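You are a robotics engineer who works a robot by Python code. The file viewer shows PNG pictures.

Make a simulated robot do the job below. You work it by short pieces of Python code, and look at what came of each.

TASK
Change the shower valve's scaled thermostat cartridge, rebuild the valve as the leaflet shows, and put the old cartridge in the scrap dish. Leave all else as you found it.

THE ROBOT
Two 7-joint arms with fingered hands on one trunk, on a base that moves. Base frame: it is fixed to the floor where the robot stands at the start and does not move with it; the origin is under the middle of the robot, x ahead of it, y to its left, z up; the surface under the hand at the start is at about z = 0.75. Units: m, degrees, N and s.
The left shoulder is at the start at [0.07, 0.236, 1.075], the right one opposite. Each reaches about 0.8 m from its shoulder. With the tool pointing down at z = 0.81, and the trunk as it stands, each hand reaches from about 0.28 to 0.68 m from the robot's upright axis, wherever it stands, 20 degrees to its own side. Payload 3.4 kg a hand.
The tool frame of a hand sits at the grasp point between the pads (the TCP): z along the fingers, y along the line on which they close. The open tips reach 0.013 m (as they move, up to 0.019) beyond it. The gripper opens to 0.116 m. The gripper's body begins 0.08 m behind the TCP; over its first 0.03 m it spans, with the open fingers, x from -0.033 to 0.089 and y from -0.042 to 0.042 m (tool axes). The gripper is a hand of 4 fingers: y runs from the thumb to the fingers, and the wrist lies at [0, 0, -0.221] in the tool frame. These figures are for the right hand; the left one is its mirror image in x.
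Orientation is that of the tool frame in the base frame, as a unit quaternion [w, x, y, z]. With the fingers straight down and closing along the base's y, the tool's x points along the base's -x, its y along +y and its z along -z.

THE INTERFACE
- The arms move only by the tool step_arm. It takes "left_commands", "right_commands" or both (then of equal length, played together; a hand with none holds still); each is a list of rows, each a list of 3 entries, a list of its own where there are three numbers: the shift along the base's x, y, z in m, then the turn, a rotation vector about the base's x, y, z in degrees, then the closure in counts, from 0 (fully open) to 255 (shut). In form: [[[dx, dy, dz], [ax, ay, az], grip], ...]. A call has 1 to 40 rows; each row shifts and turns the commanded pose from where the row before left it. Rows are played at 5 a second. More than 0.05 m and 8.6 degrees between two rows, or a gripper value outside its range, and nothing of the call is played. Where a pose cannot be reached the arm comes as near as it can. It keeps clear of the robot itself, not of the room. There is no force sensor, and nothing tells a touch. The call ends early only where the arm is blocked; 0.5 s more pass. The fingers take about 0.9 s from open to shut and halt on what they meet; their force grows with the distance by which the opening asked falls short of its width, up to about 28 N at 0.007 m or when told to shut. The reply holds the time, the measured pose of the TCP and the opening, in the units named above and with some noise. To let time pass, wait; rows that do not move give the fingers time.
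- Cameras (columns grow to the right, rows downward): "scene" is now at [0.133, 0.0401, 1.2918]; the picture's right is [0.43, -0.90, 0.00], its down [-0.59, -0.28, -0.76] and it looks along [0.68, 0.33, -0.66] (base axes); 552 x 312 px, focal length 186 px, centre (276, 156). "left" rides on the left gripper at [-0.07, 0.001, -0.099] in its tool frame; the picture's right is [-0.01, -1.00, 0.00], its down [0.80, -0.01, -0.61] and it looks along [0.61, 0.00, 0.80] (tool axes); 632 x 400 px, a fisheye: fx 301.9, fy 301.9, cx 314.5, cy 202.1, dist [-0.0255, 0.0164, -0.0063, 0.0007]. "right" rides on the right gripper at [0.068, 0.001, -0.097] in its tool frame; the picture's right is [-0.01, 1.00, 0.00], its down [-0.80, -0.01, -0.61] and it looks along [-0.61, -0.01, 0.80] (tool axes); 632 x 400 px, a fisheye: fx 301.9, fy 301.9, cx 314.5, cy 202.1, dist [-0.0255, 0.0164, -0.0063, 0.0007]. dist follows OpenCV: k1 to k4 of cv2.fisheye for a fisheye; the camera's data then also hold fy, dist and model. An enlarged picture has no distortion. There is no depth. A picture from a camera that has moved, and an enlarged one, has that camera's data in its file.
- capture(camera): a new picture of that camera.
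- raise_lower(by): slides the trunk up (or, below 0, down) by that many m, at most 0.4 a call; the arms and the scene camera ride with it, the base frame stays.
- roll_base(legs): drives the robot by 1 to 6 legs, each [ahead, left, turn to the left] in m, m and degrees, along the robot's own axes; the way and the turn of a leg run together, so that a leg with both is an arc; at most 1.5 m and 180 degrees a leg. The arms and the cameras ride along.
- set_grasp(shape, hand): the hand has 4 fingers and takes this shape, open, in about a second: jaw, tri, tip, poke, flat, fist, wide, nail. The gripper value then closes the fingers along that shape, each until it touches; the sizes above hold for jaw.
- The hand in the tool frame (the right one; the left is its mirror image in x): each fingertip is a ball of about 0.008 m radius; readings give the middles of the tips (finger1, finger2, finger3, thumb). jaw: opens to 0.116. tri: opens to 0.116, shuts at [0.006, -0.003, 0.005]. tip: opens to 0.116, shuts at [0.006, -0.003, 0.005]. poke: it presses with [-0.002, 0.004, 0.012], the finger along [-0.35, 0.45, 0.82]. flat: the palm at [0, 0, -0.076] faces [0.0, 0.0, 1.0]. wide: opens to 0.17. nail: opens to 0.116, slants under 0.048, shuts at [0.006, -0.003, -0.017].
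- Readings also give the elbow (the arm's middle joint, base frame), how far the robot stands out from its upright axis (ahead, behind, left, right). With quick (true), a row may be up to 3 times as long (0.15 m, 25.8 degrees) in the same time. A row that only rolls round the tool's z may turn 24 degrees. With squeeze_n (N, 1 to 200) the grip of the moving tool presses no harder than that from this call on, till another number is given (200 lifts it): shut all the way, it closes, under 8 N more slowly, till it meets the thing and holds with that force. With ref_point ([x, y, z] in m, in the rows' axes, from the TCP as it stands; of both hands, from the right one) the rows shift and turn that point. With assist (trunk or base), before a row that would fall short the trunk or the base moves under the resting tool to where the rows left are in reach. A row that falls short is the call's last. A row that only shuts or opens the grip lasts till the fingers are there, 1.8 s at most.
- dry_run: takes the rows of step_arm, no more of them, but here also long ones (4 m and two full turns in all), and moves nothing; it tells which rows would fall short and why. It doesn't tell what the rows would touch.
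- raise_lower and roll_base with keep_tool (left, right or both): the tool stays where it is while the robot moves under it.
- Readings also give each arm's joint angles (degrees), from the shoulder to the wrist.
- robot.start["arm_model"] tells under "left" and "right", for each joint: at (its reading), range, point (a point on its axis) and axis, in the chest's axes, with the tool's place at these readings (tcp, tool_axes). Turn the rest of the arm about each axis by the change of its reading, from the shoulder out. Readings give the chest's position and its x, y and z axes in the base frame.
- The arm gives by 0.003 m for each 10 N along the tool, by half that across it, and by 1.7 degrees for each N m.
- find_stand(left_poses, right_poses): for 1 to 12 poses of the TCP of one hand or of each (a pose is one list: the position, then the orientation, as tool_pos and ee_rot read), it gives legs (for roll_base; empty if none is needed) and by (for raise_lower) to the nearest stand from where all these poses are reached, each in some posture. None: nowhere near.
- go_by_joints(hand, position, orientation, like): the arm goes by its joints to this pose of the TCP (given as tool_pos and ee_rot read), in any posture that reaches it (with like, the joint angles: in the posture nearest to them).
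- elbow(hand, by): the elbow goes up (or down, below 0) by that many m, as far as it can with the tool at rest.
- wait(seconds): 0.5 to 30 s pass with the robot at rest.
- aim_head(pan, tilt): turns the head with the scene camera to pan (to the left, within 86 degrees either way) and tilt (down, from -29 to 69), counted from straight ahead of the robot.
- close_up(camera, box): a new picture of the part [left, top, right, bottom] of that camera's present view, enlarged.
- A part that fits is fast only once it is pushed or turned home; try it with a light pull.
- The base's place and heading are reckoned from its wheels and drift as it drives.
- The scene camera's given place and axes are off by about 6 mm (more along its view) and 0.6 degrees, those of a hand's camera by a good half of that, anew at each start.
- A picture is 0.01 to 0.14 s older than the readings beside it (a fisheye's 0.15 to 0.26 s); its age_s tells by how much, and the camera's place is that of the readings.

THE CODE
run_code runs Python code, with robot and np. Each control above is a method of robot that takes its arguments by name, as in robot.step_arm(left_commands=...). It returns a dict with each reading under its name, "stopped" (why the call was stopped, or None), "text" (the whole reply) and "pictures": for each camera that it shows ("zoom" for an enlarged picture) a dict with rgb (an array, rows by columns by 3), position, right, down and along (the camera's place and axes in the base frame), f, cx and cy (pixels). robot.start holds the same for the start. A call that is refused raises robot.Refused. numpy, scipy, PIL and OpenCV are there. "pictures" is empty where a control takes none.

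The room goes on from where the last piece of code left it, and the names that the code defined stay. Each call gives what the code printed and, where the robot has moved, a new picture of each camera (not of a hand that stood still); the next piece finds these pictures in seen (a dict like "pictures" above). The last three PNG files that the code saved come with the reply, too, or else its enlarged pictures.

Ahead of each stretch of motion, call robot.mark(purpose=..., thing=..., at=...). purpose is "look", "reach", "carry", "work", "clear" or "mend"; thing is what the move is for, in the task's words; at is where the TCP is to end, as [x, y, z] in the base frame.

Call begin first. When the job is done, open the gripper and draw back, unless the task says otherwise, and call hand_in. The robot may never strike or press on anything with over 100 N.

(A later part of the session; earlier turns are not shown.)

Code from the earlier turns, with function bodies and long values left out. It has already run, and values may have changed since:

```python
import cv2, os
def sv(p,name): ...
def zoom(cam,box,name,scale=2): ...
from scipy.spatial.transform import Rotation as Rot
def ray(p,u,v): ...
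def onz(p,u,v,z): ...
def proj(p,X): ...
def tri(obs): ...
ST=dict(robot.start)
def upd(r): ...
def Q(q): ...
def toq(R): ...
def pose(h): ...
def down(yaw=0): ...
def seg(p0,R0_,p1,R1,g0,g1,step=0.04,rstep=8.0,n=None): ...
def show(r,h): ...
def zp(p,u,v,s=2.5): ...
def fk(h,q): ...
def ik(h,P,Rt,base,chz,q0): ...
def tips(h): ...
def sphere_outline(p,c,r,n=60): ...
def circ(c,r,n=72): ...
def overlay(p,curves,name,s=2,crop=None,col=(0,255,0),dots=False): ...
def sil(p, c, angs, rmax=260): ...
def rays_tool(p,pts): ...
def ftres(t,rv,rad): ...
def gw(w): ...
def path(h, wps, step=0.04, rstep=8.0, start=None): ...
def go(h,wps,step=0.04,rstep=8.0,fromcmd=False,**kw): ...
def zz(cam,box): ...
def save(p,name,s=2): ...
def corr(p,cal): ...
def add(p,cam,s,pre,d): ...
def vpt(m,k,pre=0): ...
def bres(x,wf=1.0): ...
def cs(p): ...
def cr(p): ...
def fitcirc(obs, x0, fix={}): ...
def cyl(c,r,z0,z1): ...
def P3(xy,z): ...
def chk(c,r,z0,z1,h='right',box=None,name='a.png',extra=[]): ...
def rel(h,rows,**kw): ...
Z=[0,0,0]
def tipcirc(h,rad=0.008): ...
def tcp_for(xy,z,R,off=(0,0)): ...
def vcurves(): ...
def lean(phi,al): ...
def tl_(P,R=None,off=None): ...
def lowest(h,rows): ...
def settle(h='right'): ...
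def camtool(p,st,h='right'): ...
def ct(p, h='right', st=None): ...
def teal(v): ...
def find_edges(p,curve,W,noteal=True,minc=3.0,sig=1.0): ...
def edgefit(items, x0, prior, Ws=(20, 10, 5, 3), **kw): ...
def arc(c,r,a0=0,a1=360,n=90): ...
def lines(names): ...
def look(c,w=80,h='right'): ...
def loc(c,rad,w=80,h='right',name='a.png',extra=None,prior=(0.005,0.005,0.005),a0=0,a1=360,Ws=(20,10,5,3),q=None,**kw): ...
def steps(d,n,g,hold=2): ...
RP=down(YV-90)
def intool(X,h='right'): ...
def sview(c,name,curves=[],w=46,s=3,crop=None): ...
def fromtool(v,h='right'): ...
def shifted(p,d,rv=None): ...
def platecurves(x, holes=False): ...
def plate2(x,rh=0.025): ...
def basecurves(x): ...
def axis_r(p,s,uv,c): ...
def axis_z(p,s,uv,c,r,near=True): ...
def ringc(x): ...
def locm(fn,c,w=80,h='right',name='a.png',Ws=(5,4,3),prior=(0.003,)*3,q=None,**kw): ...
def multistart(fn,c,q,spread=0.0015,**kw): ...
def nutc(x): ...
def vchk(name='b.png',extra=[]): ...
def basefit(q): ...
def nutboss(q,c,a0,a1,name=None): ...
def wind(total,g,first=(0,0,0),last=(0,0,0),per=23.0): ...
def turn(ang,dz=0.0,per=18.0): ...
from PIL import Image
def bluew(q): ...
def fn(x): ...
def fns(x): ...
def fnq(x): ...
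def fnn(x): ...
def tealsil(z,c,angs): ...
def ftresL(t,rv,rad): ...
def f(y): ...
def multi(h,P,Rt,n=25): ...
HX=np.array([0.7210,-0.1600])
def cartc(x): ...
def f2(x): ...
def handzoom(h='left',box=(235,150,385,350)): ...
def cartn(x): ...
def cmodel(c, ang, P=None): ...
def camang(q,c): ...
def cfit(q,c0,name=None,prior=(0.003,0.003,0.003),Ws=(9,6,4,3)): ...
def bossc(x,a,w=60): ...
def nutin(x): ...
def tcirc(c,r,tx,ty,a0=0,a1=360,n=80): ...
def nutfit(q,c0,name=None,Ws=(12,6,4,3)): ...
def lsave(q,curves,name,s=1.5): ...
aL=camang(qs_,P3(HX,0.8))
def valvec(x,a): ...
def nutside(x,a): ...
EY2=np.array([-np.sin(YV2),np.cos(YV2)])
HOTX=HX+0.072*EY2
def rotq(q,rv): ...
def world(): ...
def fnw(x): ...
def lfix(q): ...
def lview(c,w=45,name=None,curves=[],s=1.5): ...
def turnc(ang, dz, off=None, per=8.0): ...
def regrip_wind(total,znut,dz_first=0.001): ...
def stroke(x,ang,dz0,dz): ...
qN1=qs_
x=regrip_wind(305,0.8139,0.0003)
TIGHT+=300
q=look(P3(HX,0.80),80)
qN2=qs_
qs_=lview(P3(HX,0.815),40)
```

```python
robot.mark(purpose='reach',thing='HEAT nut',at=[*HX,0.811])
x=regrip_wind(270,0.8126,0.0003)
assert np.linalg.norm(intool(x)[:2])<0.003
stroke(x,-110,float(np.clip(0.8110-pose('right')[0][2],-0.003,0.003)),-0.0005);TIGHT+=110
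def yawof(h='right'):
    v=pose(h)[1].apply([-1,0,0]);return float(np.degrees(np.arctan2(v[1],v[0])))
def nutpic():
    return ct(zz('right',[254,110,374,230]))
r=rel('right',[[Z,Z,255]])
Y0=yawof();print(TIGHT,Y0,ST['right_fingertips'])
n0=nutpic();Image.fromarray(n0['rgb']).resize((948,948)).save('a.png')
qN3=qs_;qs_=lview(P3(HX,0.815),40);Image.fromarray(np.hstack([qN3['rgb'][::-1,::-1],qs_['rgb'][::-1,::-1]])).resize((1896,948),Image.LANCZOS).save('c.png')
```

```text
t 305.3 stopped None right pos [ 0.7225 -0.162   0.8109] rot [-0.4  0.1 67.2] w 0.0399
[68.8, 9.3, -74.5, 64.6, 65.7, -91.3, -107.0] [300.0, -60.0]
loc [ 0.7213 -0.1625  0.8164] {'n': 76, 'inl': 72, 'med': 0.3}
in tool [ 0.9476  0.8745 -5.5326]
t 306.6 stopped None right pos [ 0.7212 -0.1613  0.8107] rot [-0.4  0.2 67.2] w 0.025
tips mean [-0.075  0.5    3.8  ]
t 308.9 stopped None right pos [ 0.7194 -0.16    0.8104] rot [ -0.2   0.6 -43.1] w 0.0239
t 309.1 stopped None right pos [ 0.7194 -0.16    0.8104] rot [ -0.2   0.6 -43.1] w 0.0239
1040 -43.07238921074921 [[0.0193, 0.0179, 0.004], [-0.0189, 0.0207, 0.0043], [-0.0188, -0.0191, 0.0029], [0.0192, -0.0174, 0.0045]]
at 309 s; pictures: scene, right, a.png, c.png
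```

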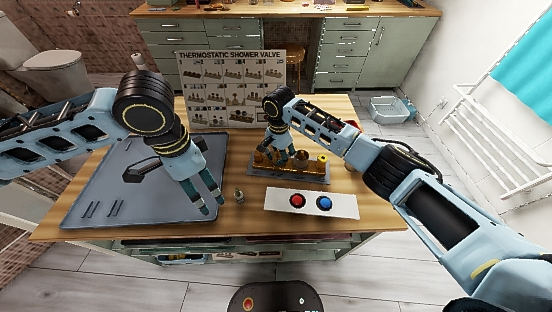

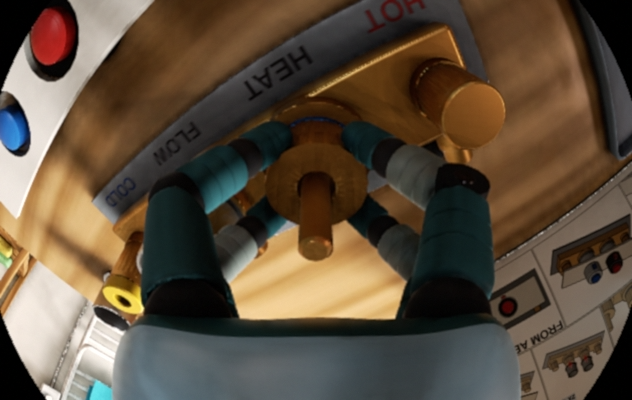

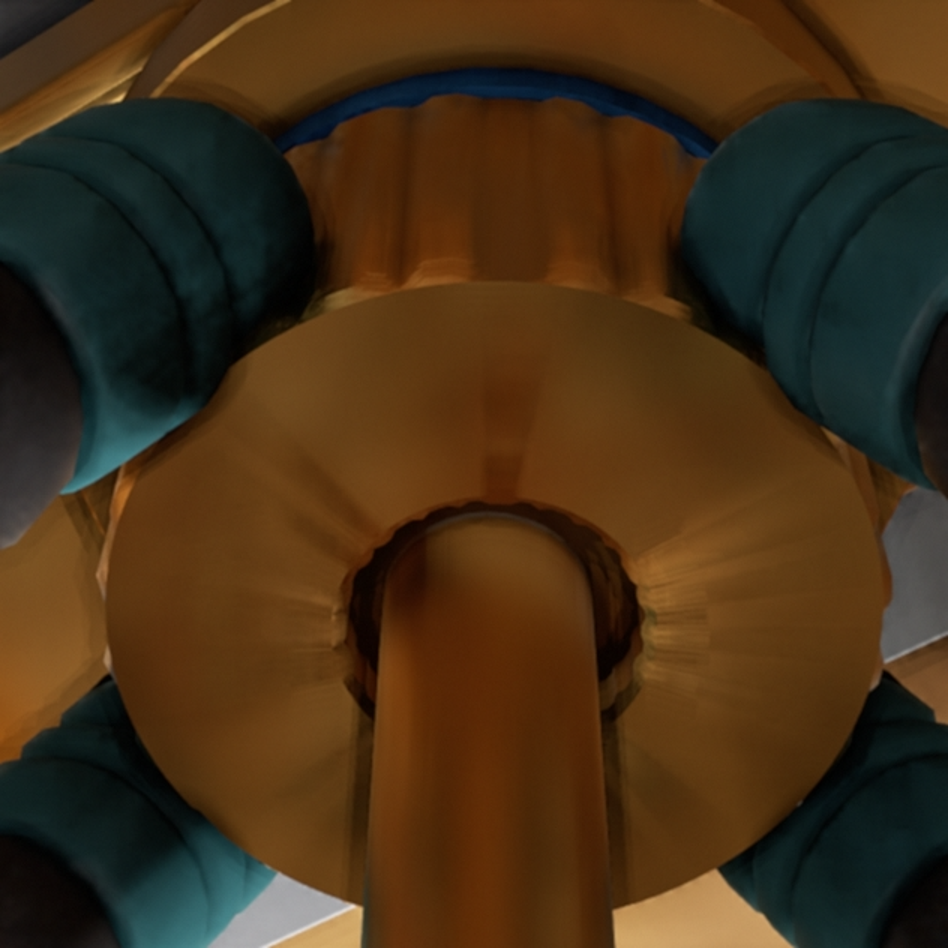

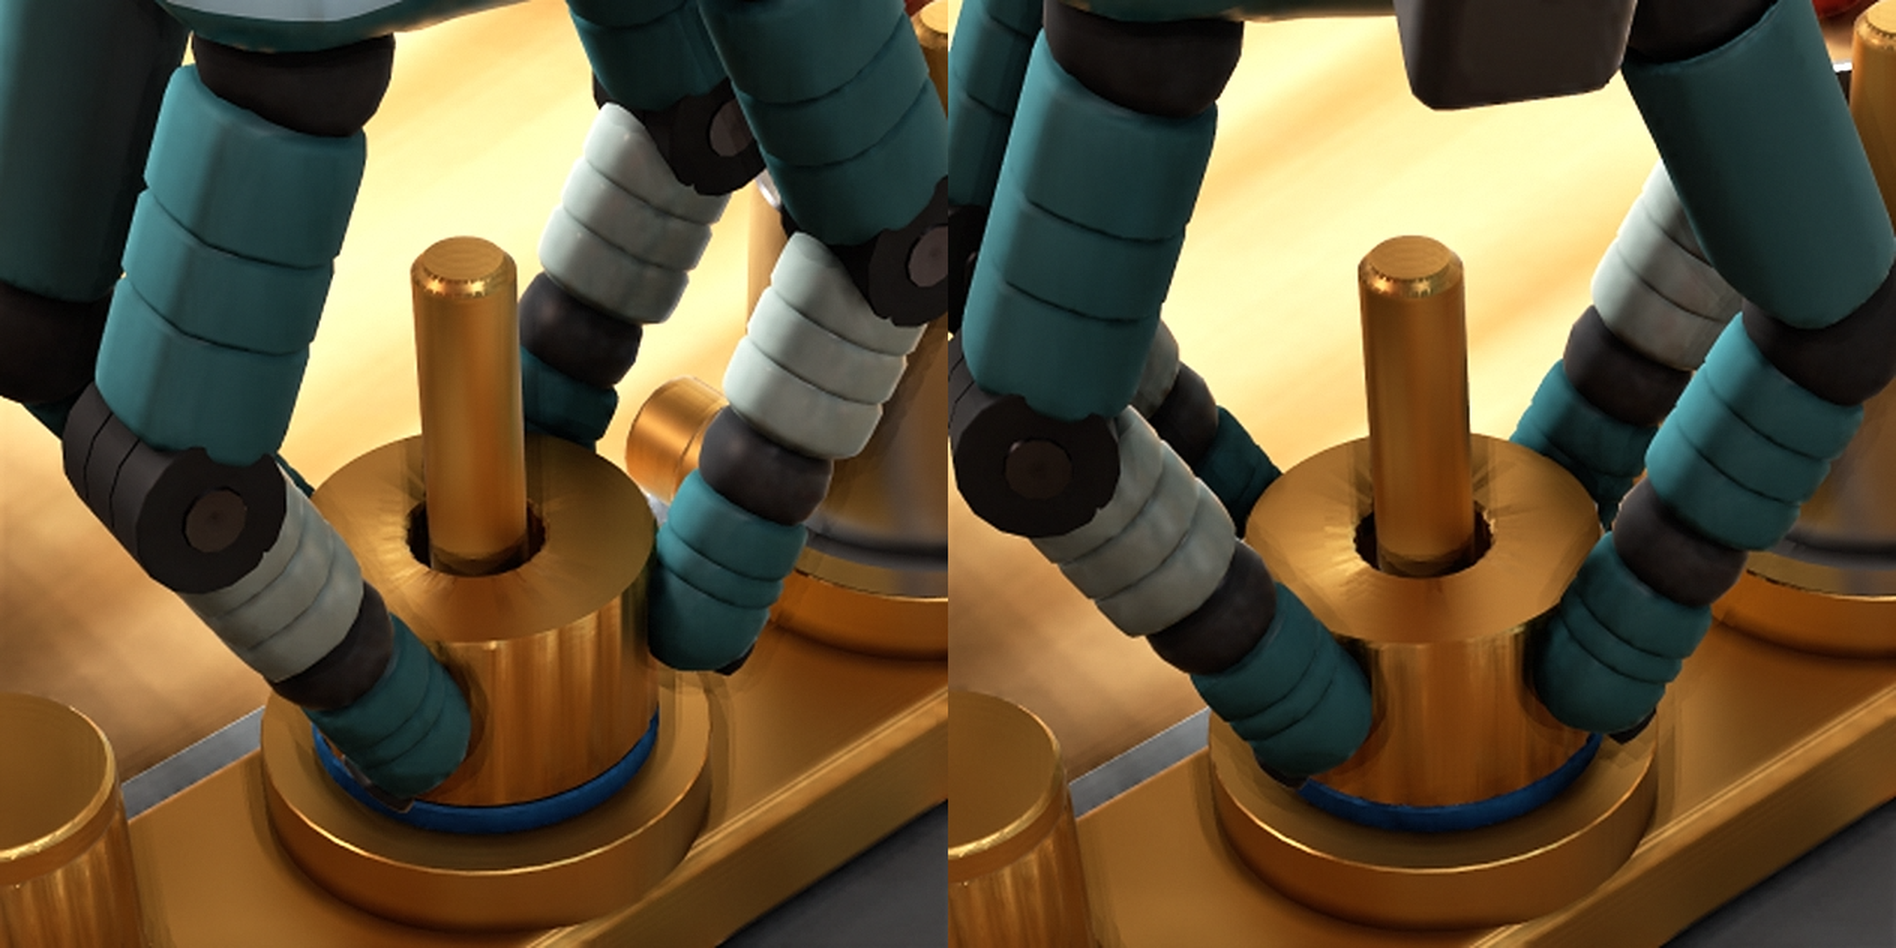

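```python
def strip(q): 
    im=q['rgb'][30:215,150:490].astype(float);return (np.clip(im/255,0,1)**0.6*255).astype(np.uint8)
def valvepos():
    q=lview(P3(HX+0.03*EY2,0.80),55)
    def fn(x):
        R=Rot.from_euler('z',x[2]);o=P3(HX,0)
        return [R.apply(c-o)+o+[x[0],x[1],0] for c in (arc(P3(HX,0.782),0.0288,aL-70,aL+70,40),arc(P3(HOTX,0.815),0.0143,0,360,50))]
    x,inf=edgefit([(q,fn)],[0,0,0],[0.002,0.002,0.03],Ws=(8,5,3));return np.round(x[:2]*1000,2),round(float(np.degrees(x[2])),2)
print(valvepos());S=[strip(n0)];Ycmd=Y0
for i in range(2):
    r=rel('right',[[Z,[0,0,-8.33],255]]*3+[[Z,Z,255]]*1);TIGHT+=25;Ycmd-=25
    print(TIGHT,'lag',round(yawof()-Ycmd,2),ST['right_fingertips'],valvepos())
    S.append(strip(nutpic()))
    if yawof()-Ycmd>1.0: break
Image.fromarray(np.vstack(S)).resize((340*3,185*3*len(S)),Image.LANCZOS).save('a.png')
```

```text
(array([0.85, 1.11]), 0.61)
t 310.2 stopped None right pos [ 0.7194 -0.1598  0.8103] rot [ -0.4   0.6 -67.4] w 0.024
1065 lag 0.66 [[0.0193, 0.0179, 0.004], [-0.0189, 0.0207, 0.0043], [-0.0188, -0.0191, 0.0029], [0.0192, -0.0174, 0.0045]] (array([0.76, 0.7 ]), 0.57)
t 311.4 stopped None right pos [ 0.7198 -0.1595  0.8102] rot [ -0.1   0.6 -91.9] w 0.0244
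1090 lag 1.13 [[0.0193, 0.0179, 0.004], [-0.0189, 0.0207, 0.0043], [-0.0188, -0.0191, 0.0029], [0.0192, -0.0182, 0.0038]] (array([0.86, 0.59]), 0.67)
at 311 s; pictures: scene, right, a.png
```

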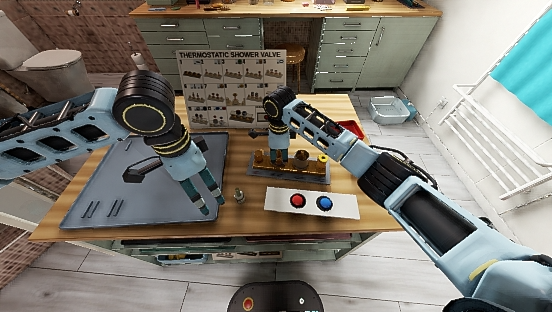

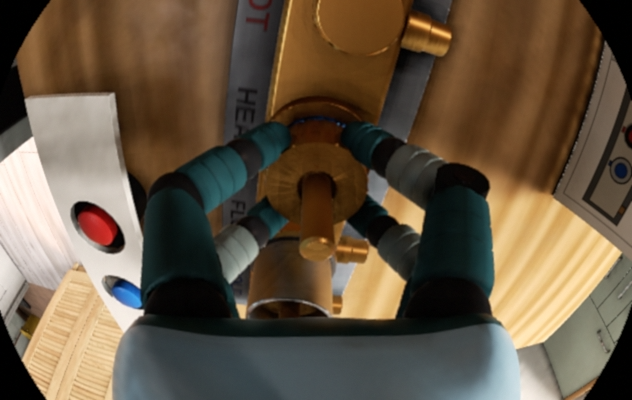

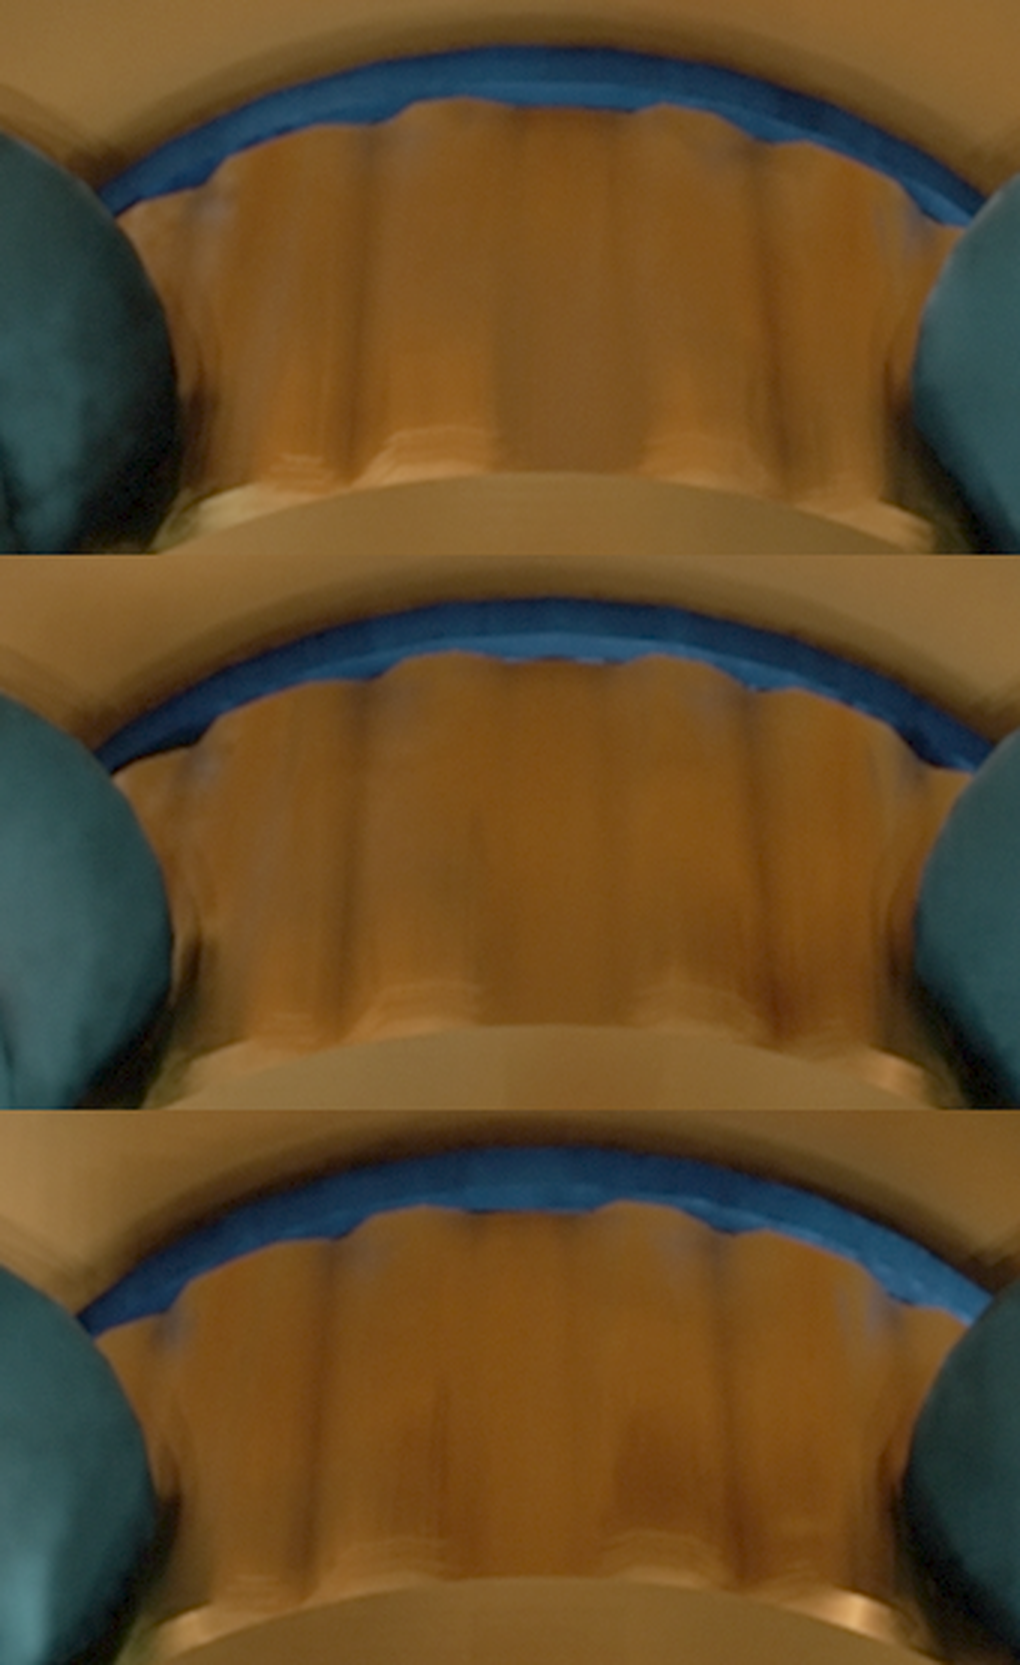

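```python
S=S[-1:]
r=rel('right',[[Z,[0,0,-4],255]]*3+[[Z,Z,255]]*1);TIGHT+=12;Ycmd-=12
print(TIGHT,'lag',round(yawof()-Ycmd,2),ST['right_fingertips'],valvepos())
S.append(strip(nutpic()))
Image.fromarray(np.vstack(S)).resize((340*3,185*3*len(S)),Image.LANCZOS).save('a.png')
```

```text
t 312.4 stopped None right pos [ 0.7207 -0.1591  0.8094] rot [  -0.3    0.5 -104. ] w 0.0244
1102 lag 1.1 [[0.0193, 0.0179, 0.004], [-0.0189, 0.0207, 0.0043], [-0.0191, -0.0174, 0.0038], [0.0186, -0.0173, 0.0041]] (array([0.65, 0.71]), 0.72)
at 312 s; pictures: scene, right, a.png
```

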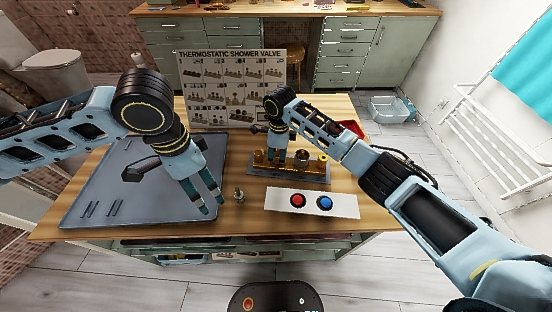

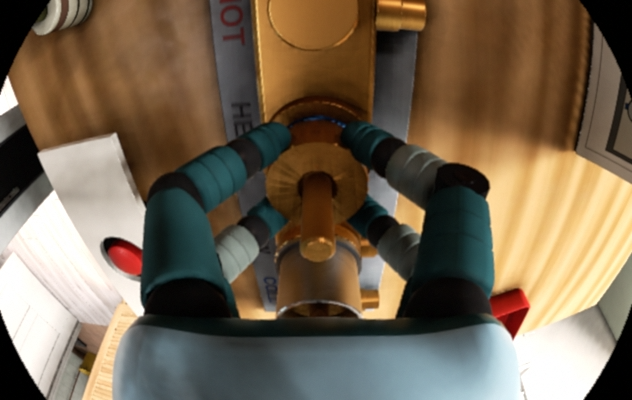

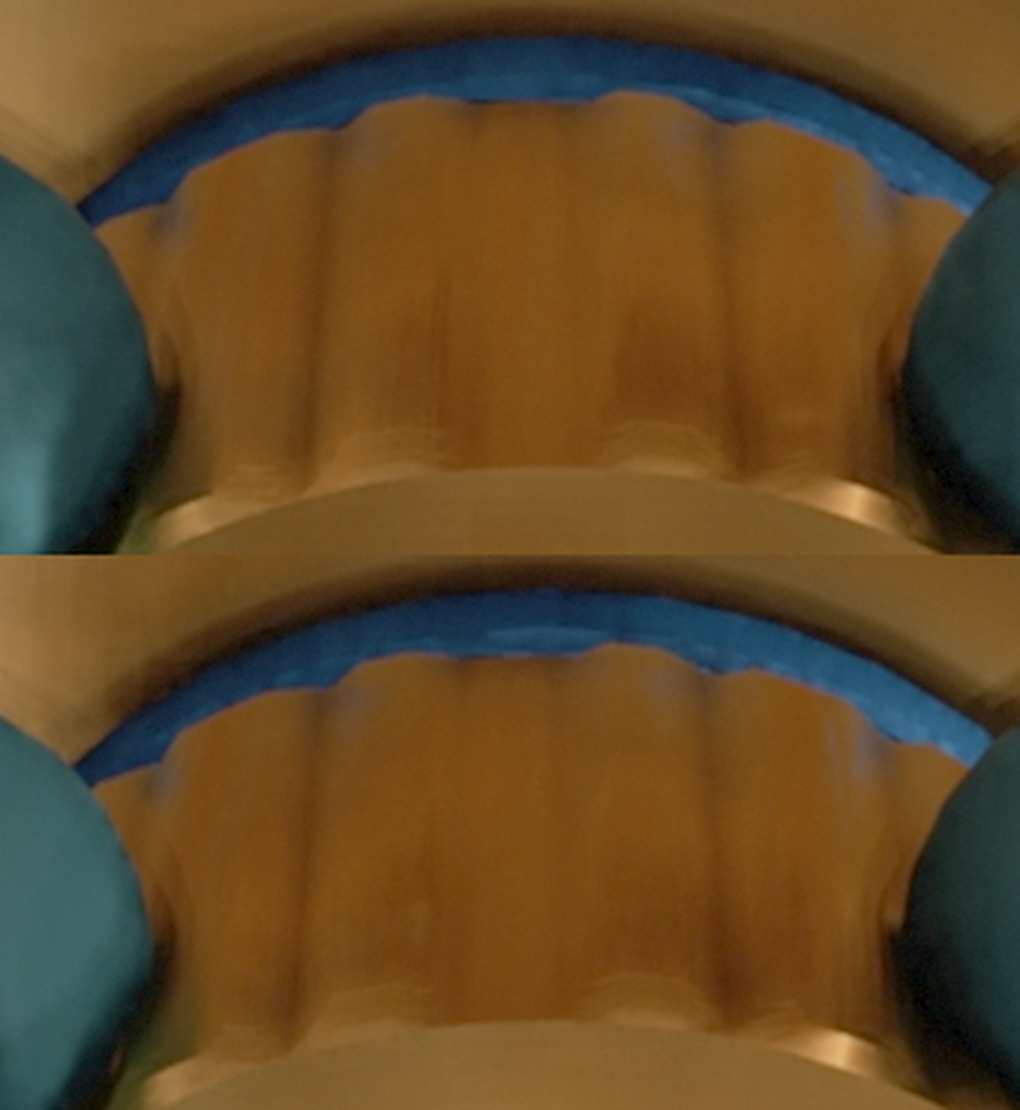

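```python
def edgeprof(q):
    im=q['rgb'].astype(float);b=(im[...,2]-im[...,0]);sub=cv2.GaussianBlur(b[30:130,190:450],(0,0),0.8)
    ys=[]
    for c in sub.T:
        i=np.nonzero(c>0)[0];j=i[-1] if len(i) else 0
        ys.append(j+(c[j]/(c[j]-c[j+1]) if j<len(c)-1 else 0))
    ys=np.array(ys);xx=np.arange(len(ys));return ys-np.polyval(np.polyfit(xx,ys,2),xx)
def shiftof(a,b):
    sc=[(np.mean((a[40:-40]-np.roll(b,s)[40:-40])**2),s) for s in range(-20,41)];return min(sc)[1]/4.6,round(min(sc)[0],2)
nA=nutpic();S=[strip(nA)];v0=valvepos()
for i in range(3):
    r=rel('right',[[Z,[0,0,-4],255]]*3+[[Z,Z,255]]*1);TIGHT+=12;Ycmd-=12
    nB=nutpic();sl=shiftof(edgeprof(nA),edgeprof(nB));nA=nB;v=valvepos();lag=yawof()-Ycmd
    print(TIGHT,'lag',round(lag,2),'slip',sl,v);S.append(strip(nB))
    if sl[0]>3 or lag>2.2 or abs(v[1]-v0[1])>0.5: break
Image.fromarray(np.vstack(S)).resize((340*2,185*2*len(S)),Image.LANCZOS).save('a.png')
```

```text
t 313.6 stopped None right pos [ 0.7209 -0.159   0.8094] rot [   0.1    0.4 -115.6] w 0.0244
1114 lag 1.5 slip (1.0869565217391306, np.float64(0.13)) (array([0.85, 0.67]), 0.94)
t 314.6 stopped None right pos [ 0.7212 -0.159   0.8094] rot [   0.     0.7 -127. ] w 0.0246
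1126 lag 2.05 slip (1.0869565217391306, np.float64(0.07)) (array([0.71, 0.58]), 0.61)
t 315.6 stopped None right pos [ 0.7205 -0.1602  0.8086] rot [   0.4    0.6 -138.7] w 0.0249
1138 lag 2.4 slip (2.173913043478261, np.float64(0.13)) (array([0.95, 0.63]), 0.8)
at 316 s; pictures: scene, right, a.png
```

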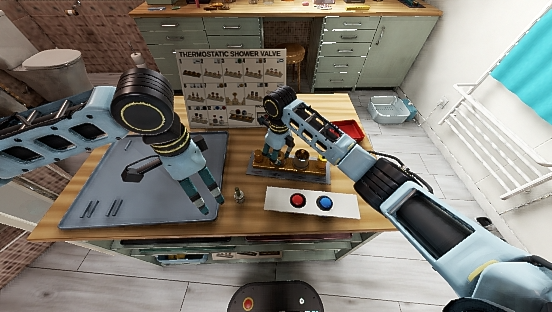

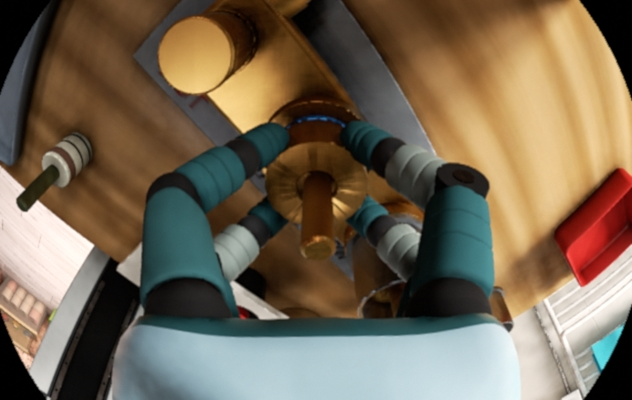

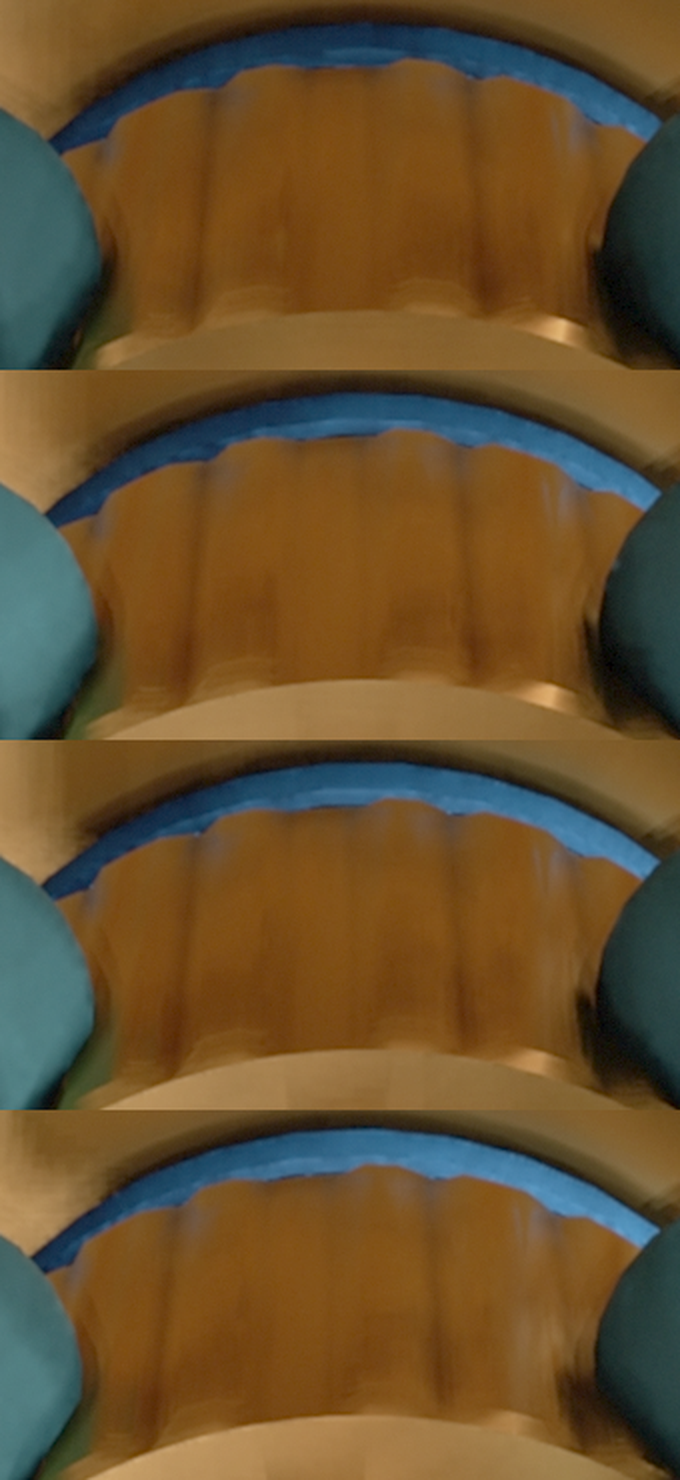

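```python
S=[strip(nA)]
for i in range(2):
    r=rel('right',[[Z,[0,0,-4],255]]*3+[[Z,Z,255]]*1);TIGHT+=12;Ycmd-=12
    nB=nutpic();sl=shiftof(edgeprof(nA),edgeprof(nB));nA=nB;v=valvepos();lag=yawof()-Ycmd
    print(TIGHT,'lag',round(lag,2),'slip',sl,v,ST['right_fingertips']);S.append(strip(nB))
    if sl[0]>3.5 or lag>3.2 or abs(v[1]-v0[1])>0.6: break
Image.fromarray(np.vstack(S)).resize((340*2,185*2*len(S)),Image.LANCZOS).save('a.png')
```

```text
t 316.7 stopped None right pos [ 0.7209 -0.1584  0.8105] rot [   0.3    0.8 -150.5] w 0.0247
1150 lag 2.62 slip (3.0434782608695654, np.float64(0.05)) (array([0.61, 0.61]), 0.59) [[0.0193, 0.0179, 0.004], [-0.0192, 0.0206, 0.004], [-0.0191, -0.0174, 0.0038], [0.0184, -0.019, 0.0045]]
t 317.7 stopped None right pos [ 0.721  -0.1584  0.8104] rot [   0.5    1.  -162.1] w 0.0248
1162 lag 3.02 slip (1.7391304347826089, np.float64(0.04)) (array([0.93, 0.91]), 0.71) [[0.0193, 0.0179, 0.004], [-0.0192, 0.0206, 0.004], [-0.0191, -0.0174, 0.0038], [0.0184, -0.019, 0.0045]]
at 318 s; pictures: scene, right, a.png
```

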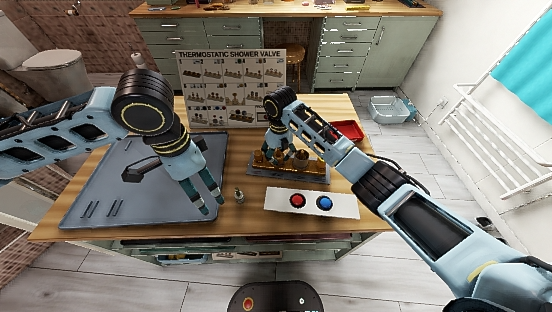

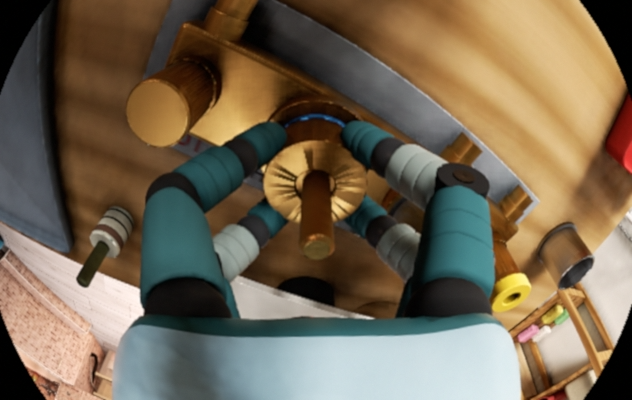

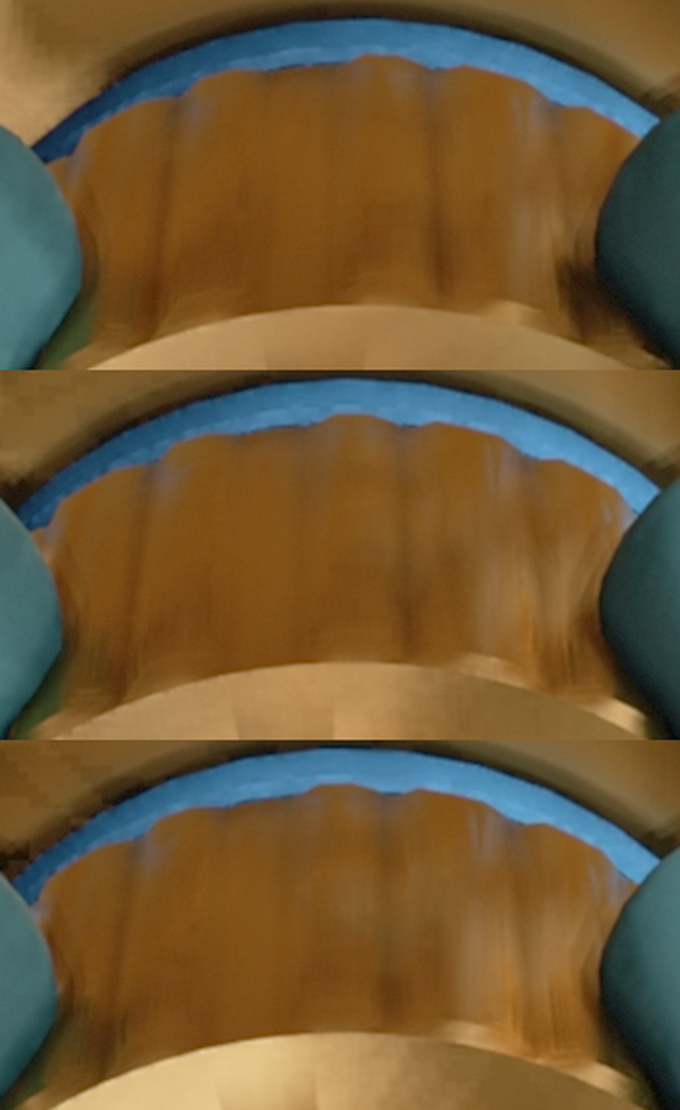

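```python
robot.mark(purpose='clear',thing='HEAT nut',at=[*HX,0.87])
S=[strip(nA)];L0=lview(P3(HX,0.805),30)
for sq in (7,2.5):
    r=rel('right',[[Z,Z,255]]*3,squeeze_n=sq)
    nB=nutpic();sl=shiftof(edgeprof(nA),edgeprof(nB));nA=nB;lag=yawof()-Ycmd
    print(sq,'lag',round(lag,2),'slip',sl);S.append(strip(nB))
Image.fromarray(np.vstack(S)).resize((340*2,185*2*len(S)),Image.LANCZOS).save('a.png')
```

```text
t 318.8 stopped None right pos [ 0.721  -0.1586  0.8107] rot [   0.3    0.7 -162.8] w 0.0245
7 lag 2.32 slip (1.5217391304347827, np.float64(0.03))
t 320.1 stopped None right pos [ 0.7216 -0.1599  0.8095] rot [   0.3    0.5 -164.4] w 0.0252
2.5 lag 0.7 slip (1.0869565217391306, np.float64(0.05))
at 320 s; pictures: scene, a.png
```

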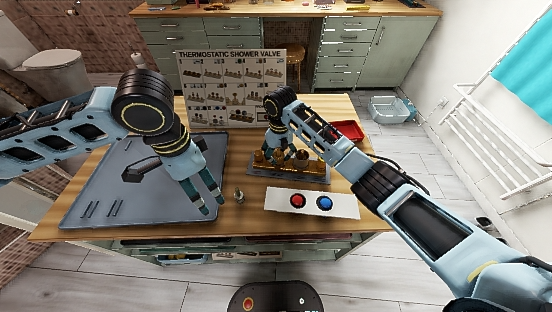

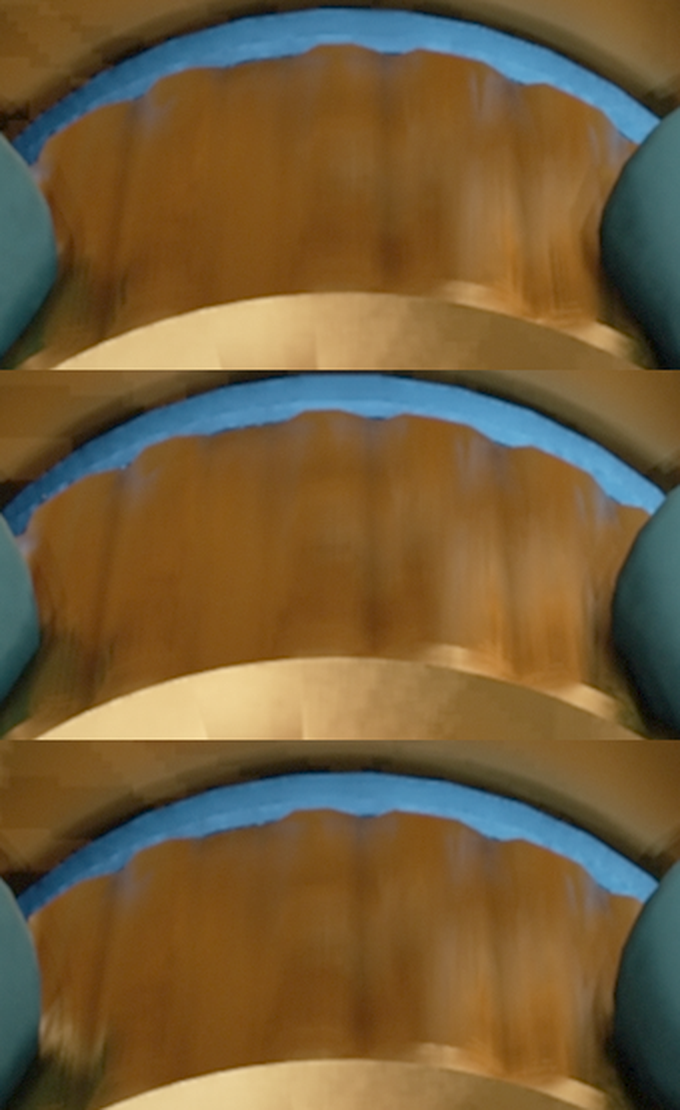

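```python
g=gw(0.039)
r=rel('right',[[Z,Z,g],[[0,0,0.015],Z,g]],squeeze_n=6)
PK_R=np.array([0.6889,-0.3084]);gR=gw(0.026)
robot.mark(purpose='reach',thing='yellow stop ring',at=[*PK_R,0.827])
r=go('right',[([0.7212,-0.160,0.852],down(-158),g,1),([0.719,-0.166,0.880],down(-150),g,1),(P3(PK_R+[0.002,0.008],0.880),down(-109),gR,6),(P3(PK_R,0.852),RP,gR,2),(P3(PK_R,0.852),RP,gR,2)])
q=look(P3(PK_R,0.825),60);x,q=locm(ringc,[*PK_R,0.8275],q=q,Ws=(14,8,5,3),prior=(0.003,0.003,0.001));print(intool(x)*1000)
qh=lview(P3(HX,0.81),35,'c.png',[arc(P3(HX,0.812),0.0212)]);print(valvepos())
```

```text
t 321.7 stopped None right pos [ 0.721  -0.1601  0.8248] rot [   0.3    0.7 -164.8] w 0.0396
t 325.1 stopped None right pos [ 0.6875 -0.3086  0.8511] rot [  -0.1   -0.3 -102.5] w 0.0259
   err mm [-1.4 -0.2 -0.9] rows 12 chest [0.1862, -0.1124, 1.1301]
loc [ 0.689  -0.3078  0.8261] {'n': 153, 'inl': 131, 'med': 0.43}
[ 1.1923  1.2359 25.0043]
(array([0.09, 2.1 ]), 0.14)
at 325 s; pictures: scene, right, a.png, c.png
```

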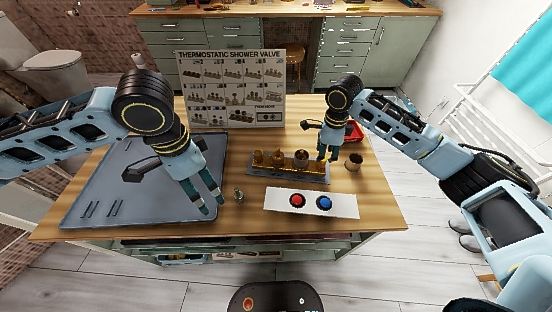

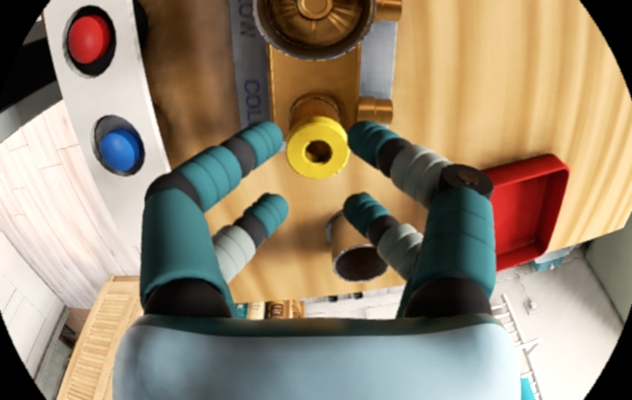

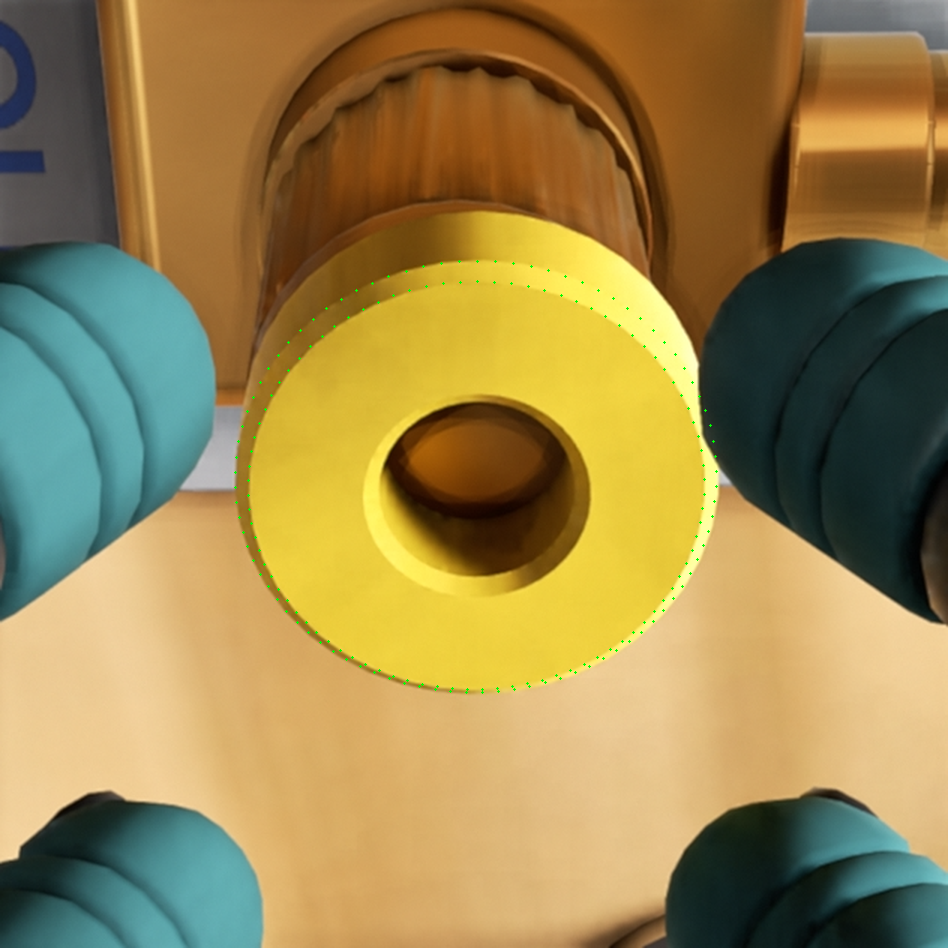

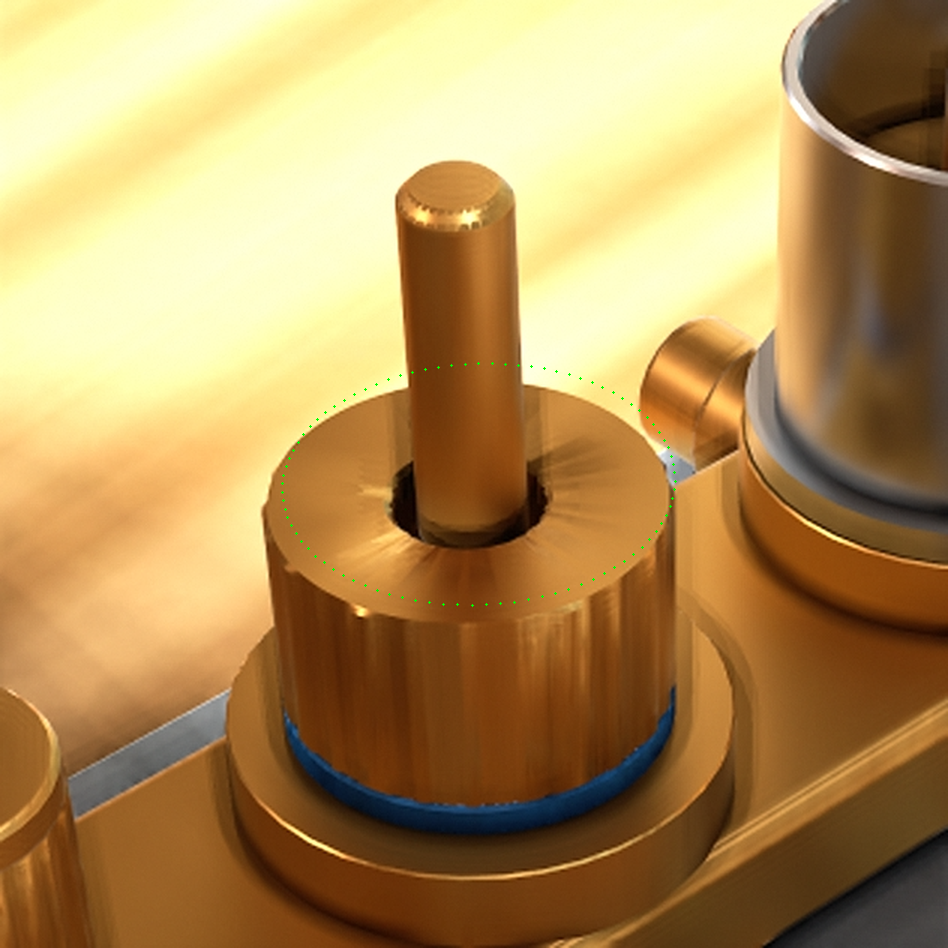

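```python
d=pose('right')[1].apply([0.001,0.001,0]);gRc=gw(0.006)
r=rel('right',[[[d[0],d[1],-0.012],Z,gR],[[0,0,-0.0115],Z,gR],[Z,Z,gR],[Z,Z,gw(0.016)],[Z,Z,gRc],[Z,Z,gRc],[Z,Z,gRc]],squeeze_n=6)
print(ST['right_fingertips']);tipcirc('right')
def ringfit(q,c0,name='a.png',Ws=(14,8,5,3)):
    a=camang(q,c0)
    def fn(x):
        R=Rot.from_rotvec([x[3],x[4],0]);return [tcirc(x[:3],0.0151,x[3],x[4]),tcirc(x[:3],0.0075,x[3],x[4],n=40),tcirc(x[:3]+R.apply([0,0,-0.001]),0.016,x[3],x[4],a-25,a+25,12),tcirc(x[:3]+R.apply([0,0,-0.0095]),0.016,x[3],x[4],a-15,a+15,10)]
    x,inf=edgefit([(q,fn)],[*c0,0,0],[0.002]*3+[0.03,0.03],Ws=Ws)
    if name: overlay(q,fn(x),name,1.5,dots=True)
    print('ring',x[:3],'in tool',intool(x[:3])*1000,'tilt',np.degrees(x[3:]),inf);return x
q=look(fromtool([0,0,0.003]),60);x=ringfit(q,fromtool([0,0,0.001]))
```

```text
t 327.7 stopped None right pos [ 0.6898 -0.3078  0.8288] rot [  -0.1   -0.3 -102.5] w 0.0101
[[0.0189, 0.0074, 0.0025], [-0.0191, 0.0099, 0.0026], [-0.0185, -0.0064, 0.0025], [0.0187, -0.01, 0.0028]]
tips centre [ 0.6904 -0.3078] r 0.0127 res [-0.7  0.7 -0.7  0.7] z [0.8262 0.8263 0.8264 0.8259]
ring [ 0.6898 -0.3081  0.8282] in tool [-0.2879  0.0165  0.612 ] tilt [-0.1749 -0.522 ] {'n': 84, 'inl': 81, 'med': 0.27}
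at 328 s; pictures: scene, right, a.png
```

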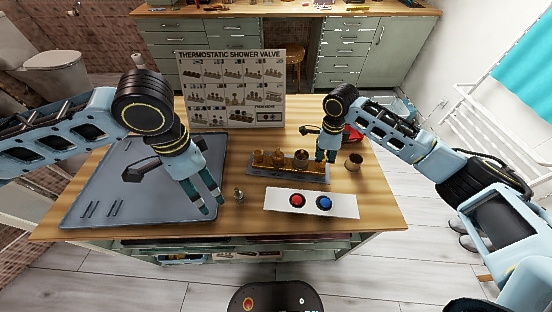

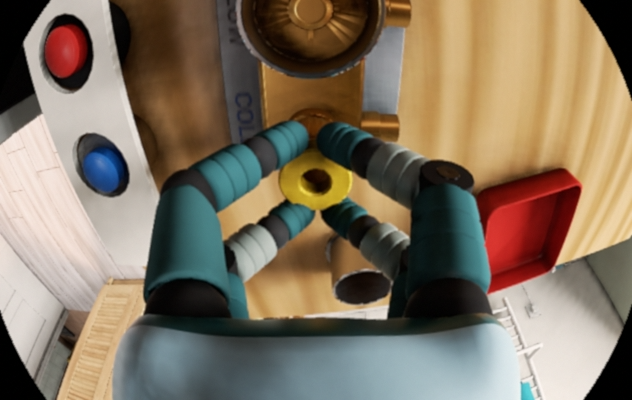

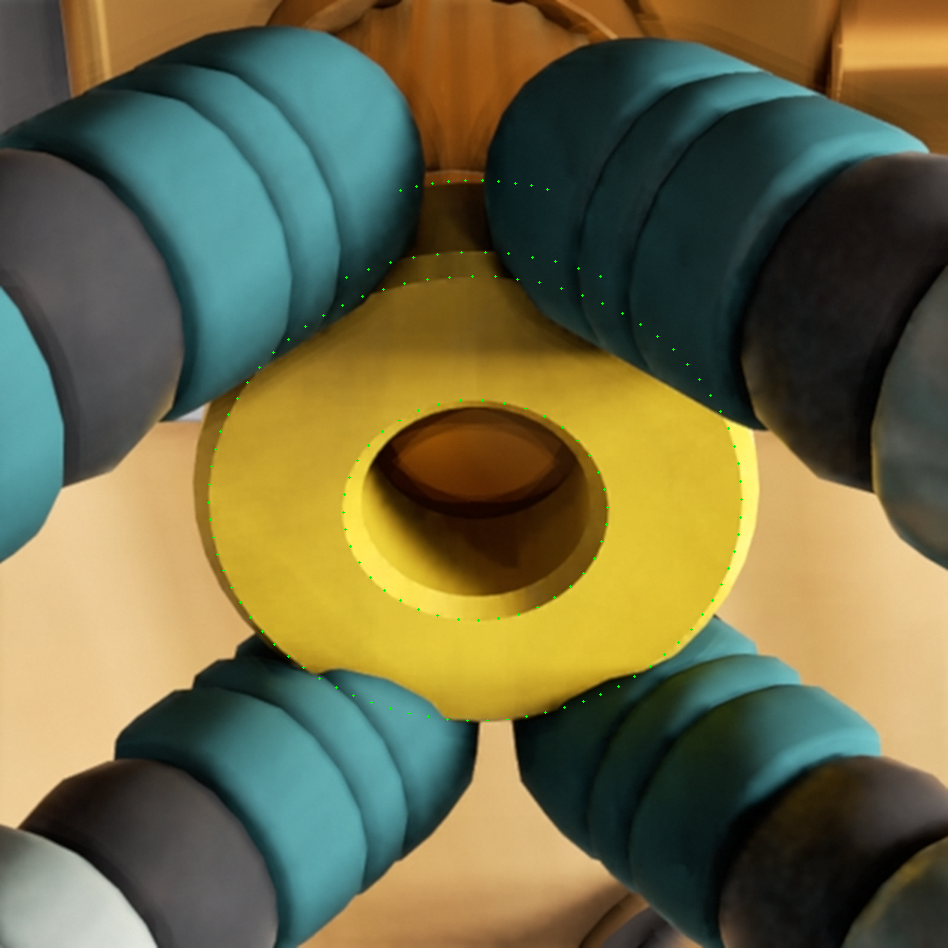

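```python
RING_T=intool(x[:3])
robot.mark(purpose='carry',thing='yellow stop ring',at=[*HX,0.826])
r=go('right',[([0.6898,-0.3078,0.84],RP,gRc,1),([0.691,-0.302,0.868],RP,gRc,1),([0.695,-0.283,0.880],RP,gRc,1),([0.7195,-0.168,0.880],RP,gRc,4),(P3(HX,0.872),RP,gRc,1),(P3(HX,0.865),RP,gRc,1),(P3(HX,0.865),RP,gRc,2)])
q=look(fromtool([0,0,0.012]),65);x=ringfit(q,fromtool(RING_T))
qs_=lview(P3(HX,0.842),35,'c.png',[np.linspace(P3(HX,0.812),P3(HX,0.87),30)])
qb_=look(P3(HX,0.80),60);overlay(qb_,[arc(P3(HX,0.812),0.0212),arc(P3(HX,0.782),0.0288)],'b.png',1.5,dots=True)
```

```text
t 330.4 stopped None right pos [ 0.7205 -0.161   0.8641] rot [   0.1    0.1 -101.9] w 0.0045
   err mm [-0.5 -1.  -0.9] rows 11 chest [0.1872, -0.1117, 1.1312]
ring [ 0.7206 -0.161   0.8618] in tool [-0.0054  0.0835  2.3065] tilt [-0.4163  0.2347] {'n': 84, 'inl': 80, 'med': 0.25}
at 330 s; pictures: scene, right, a.png, c.png, b.png
```

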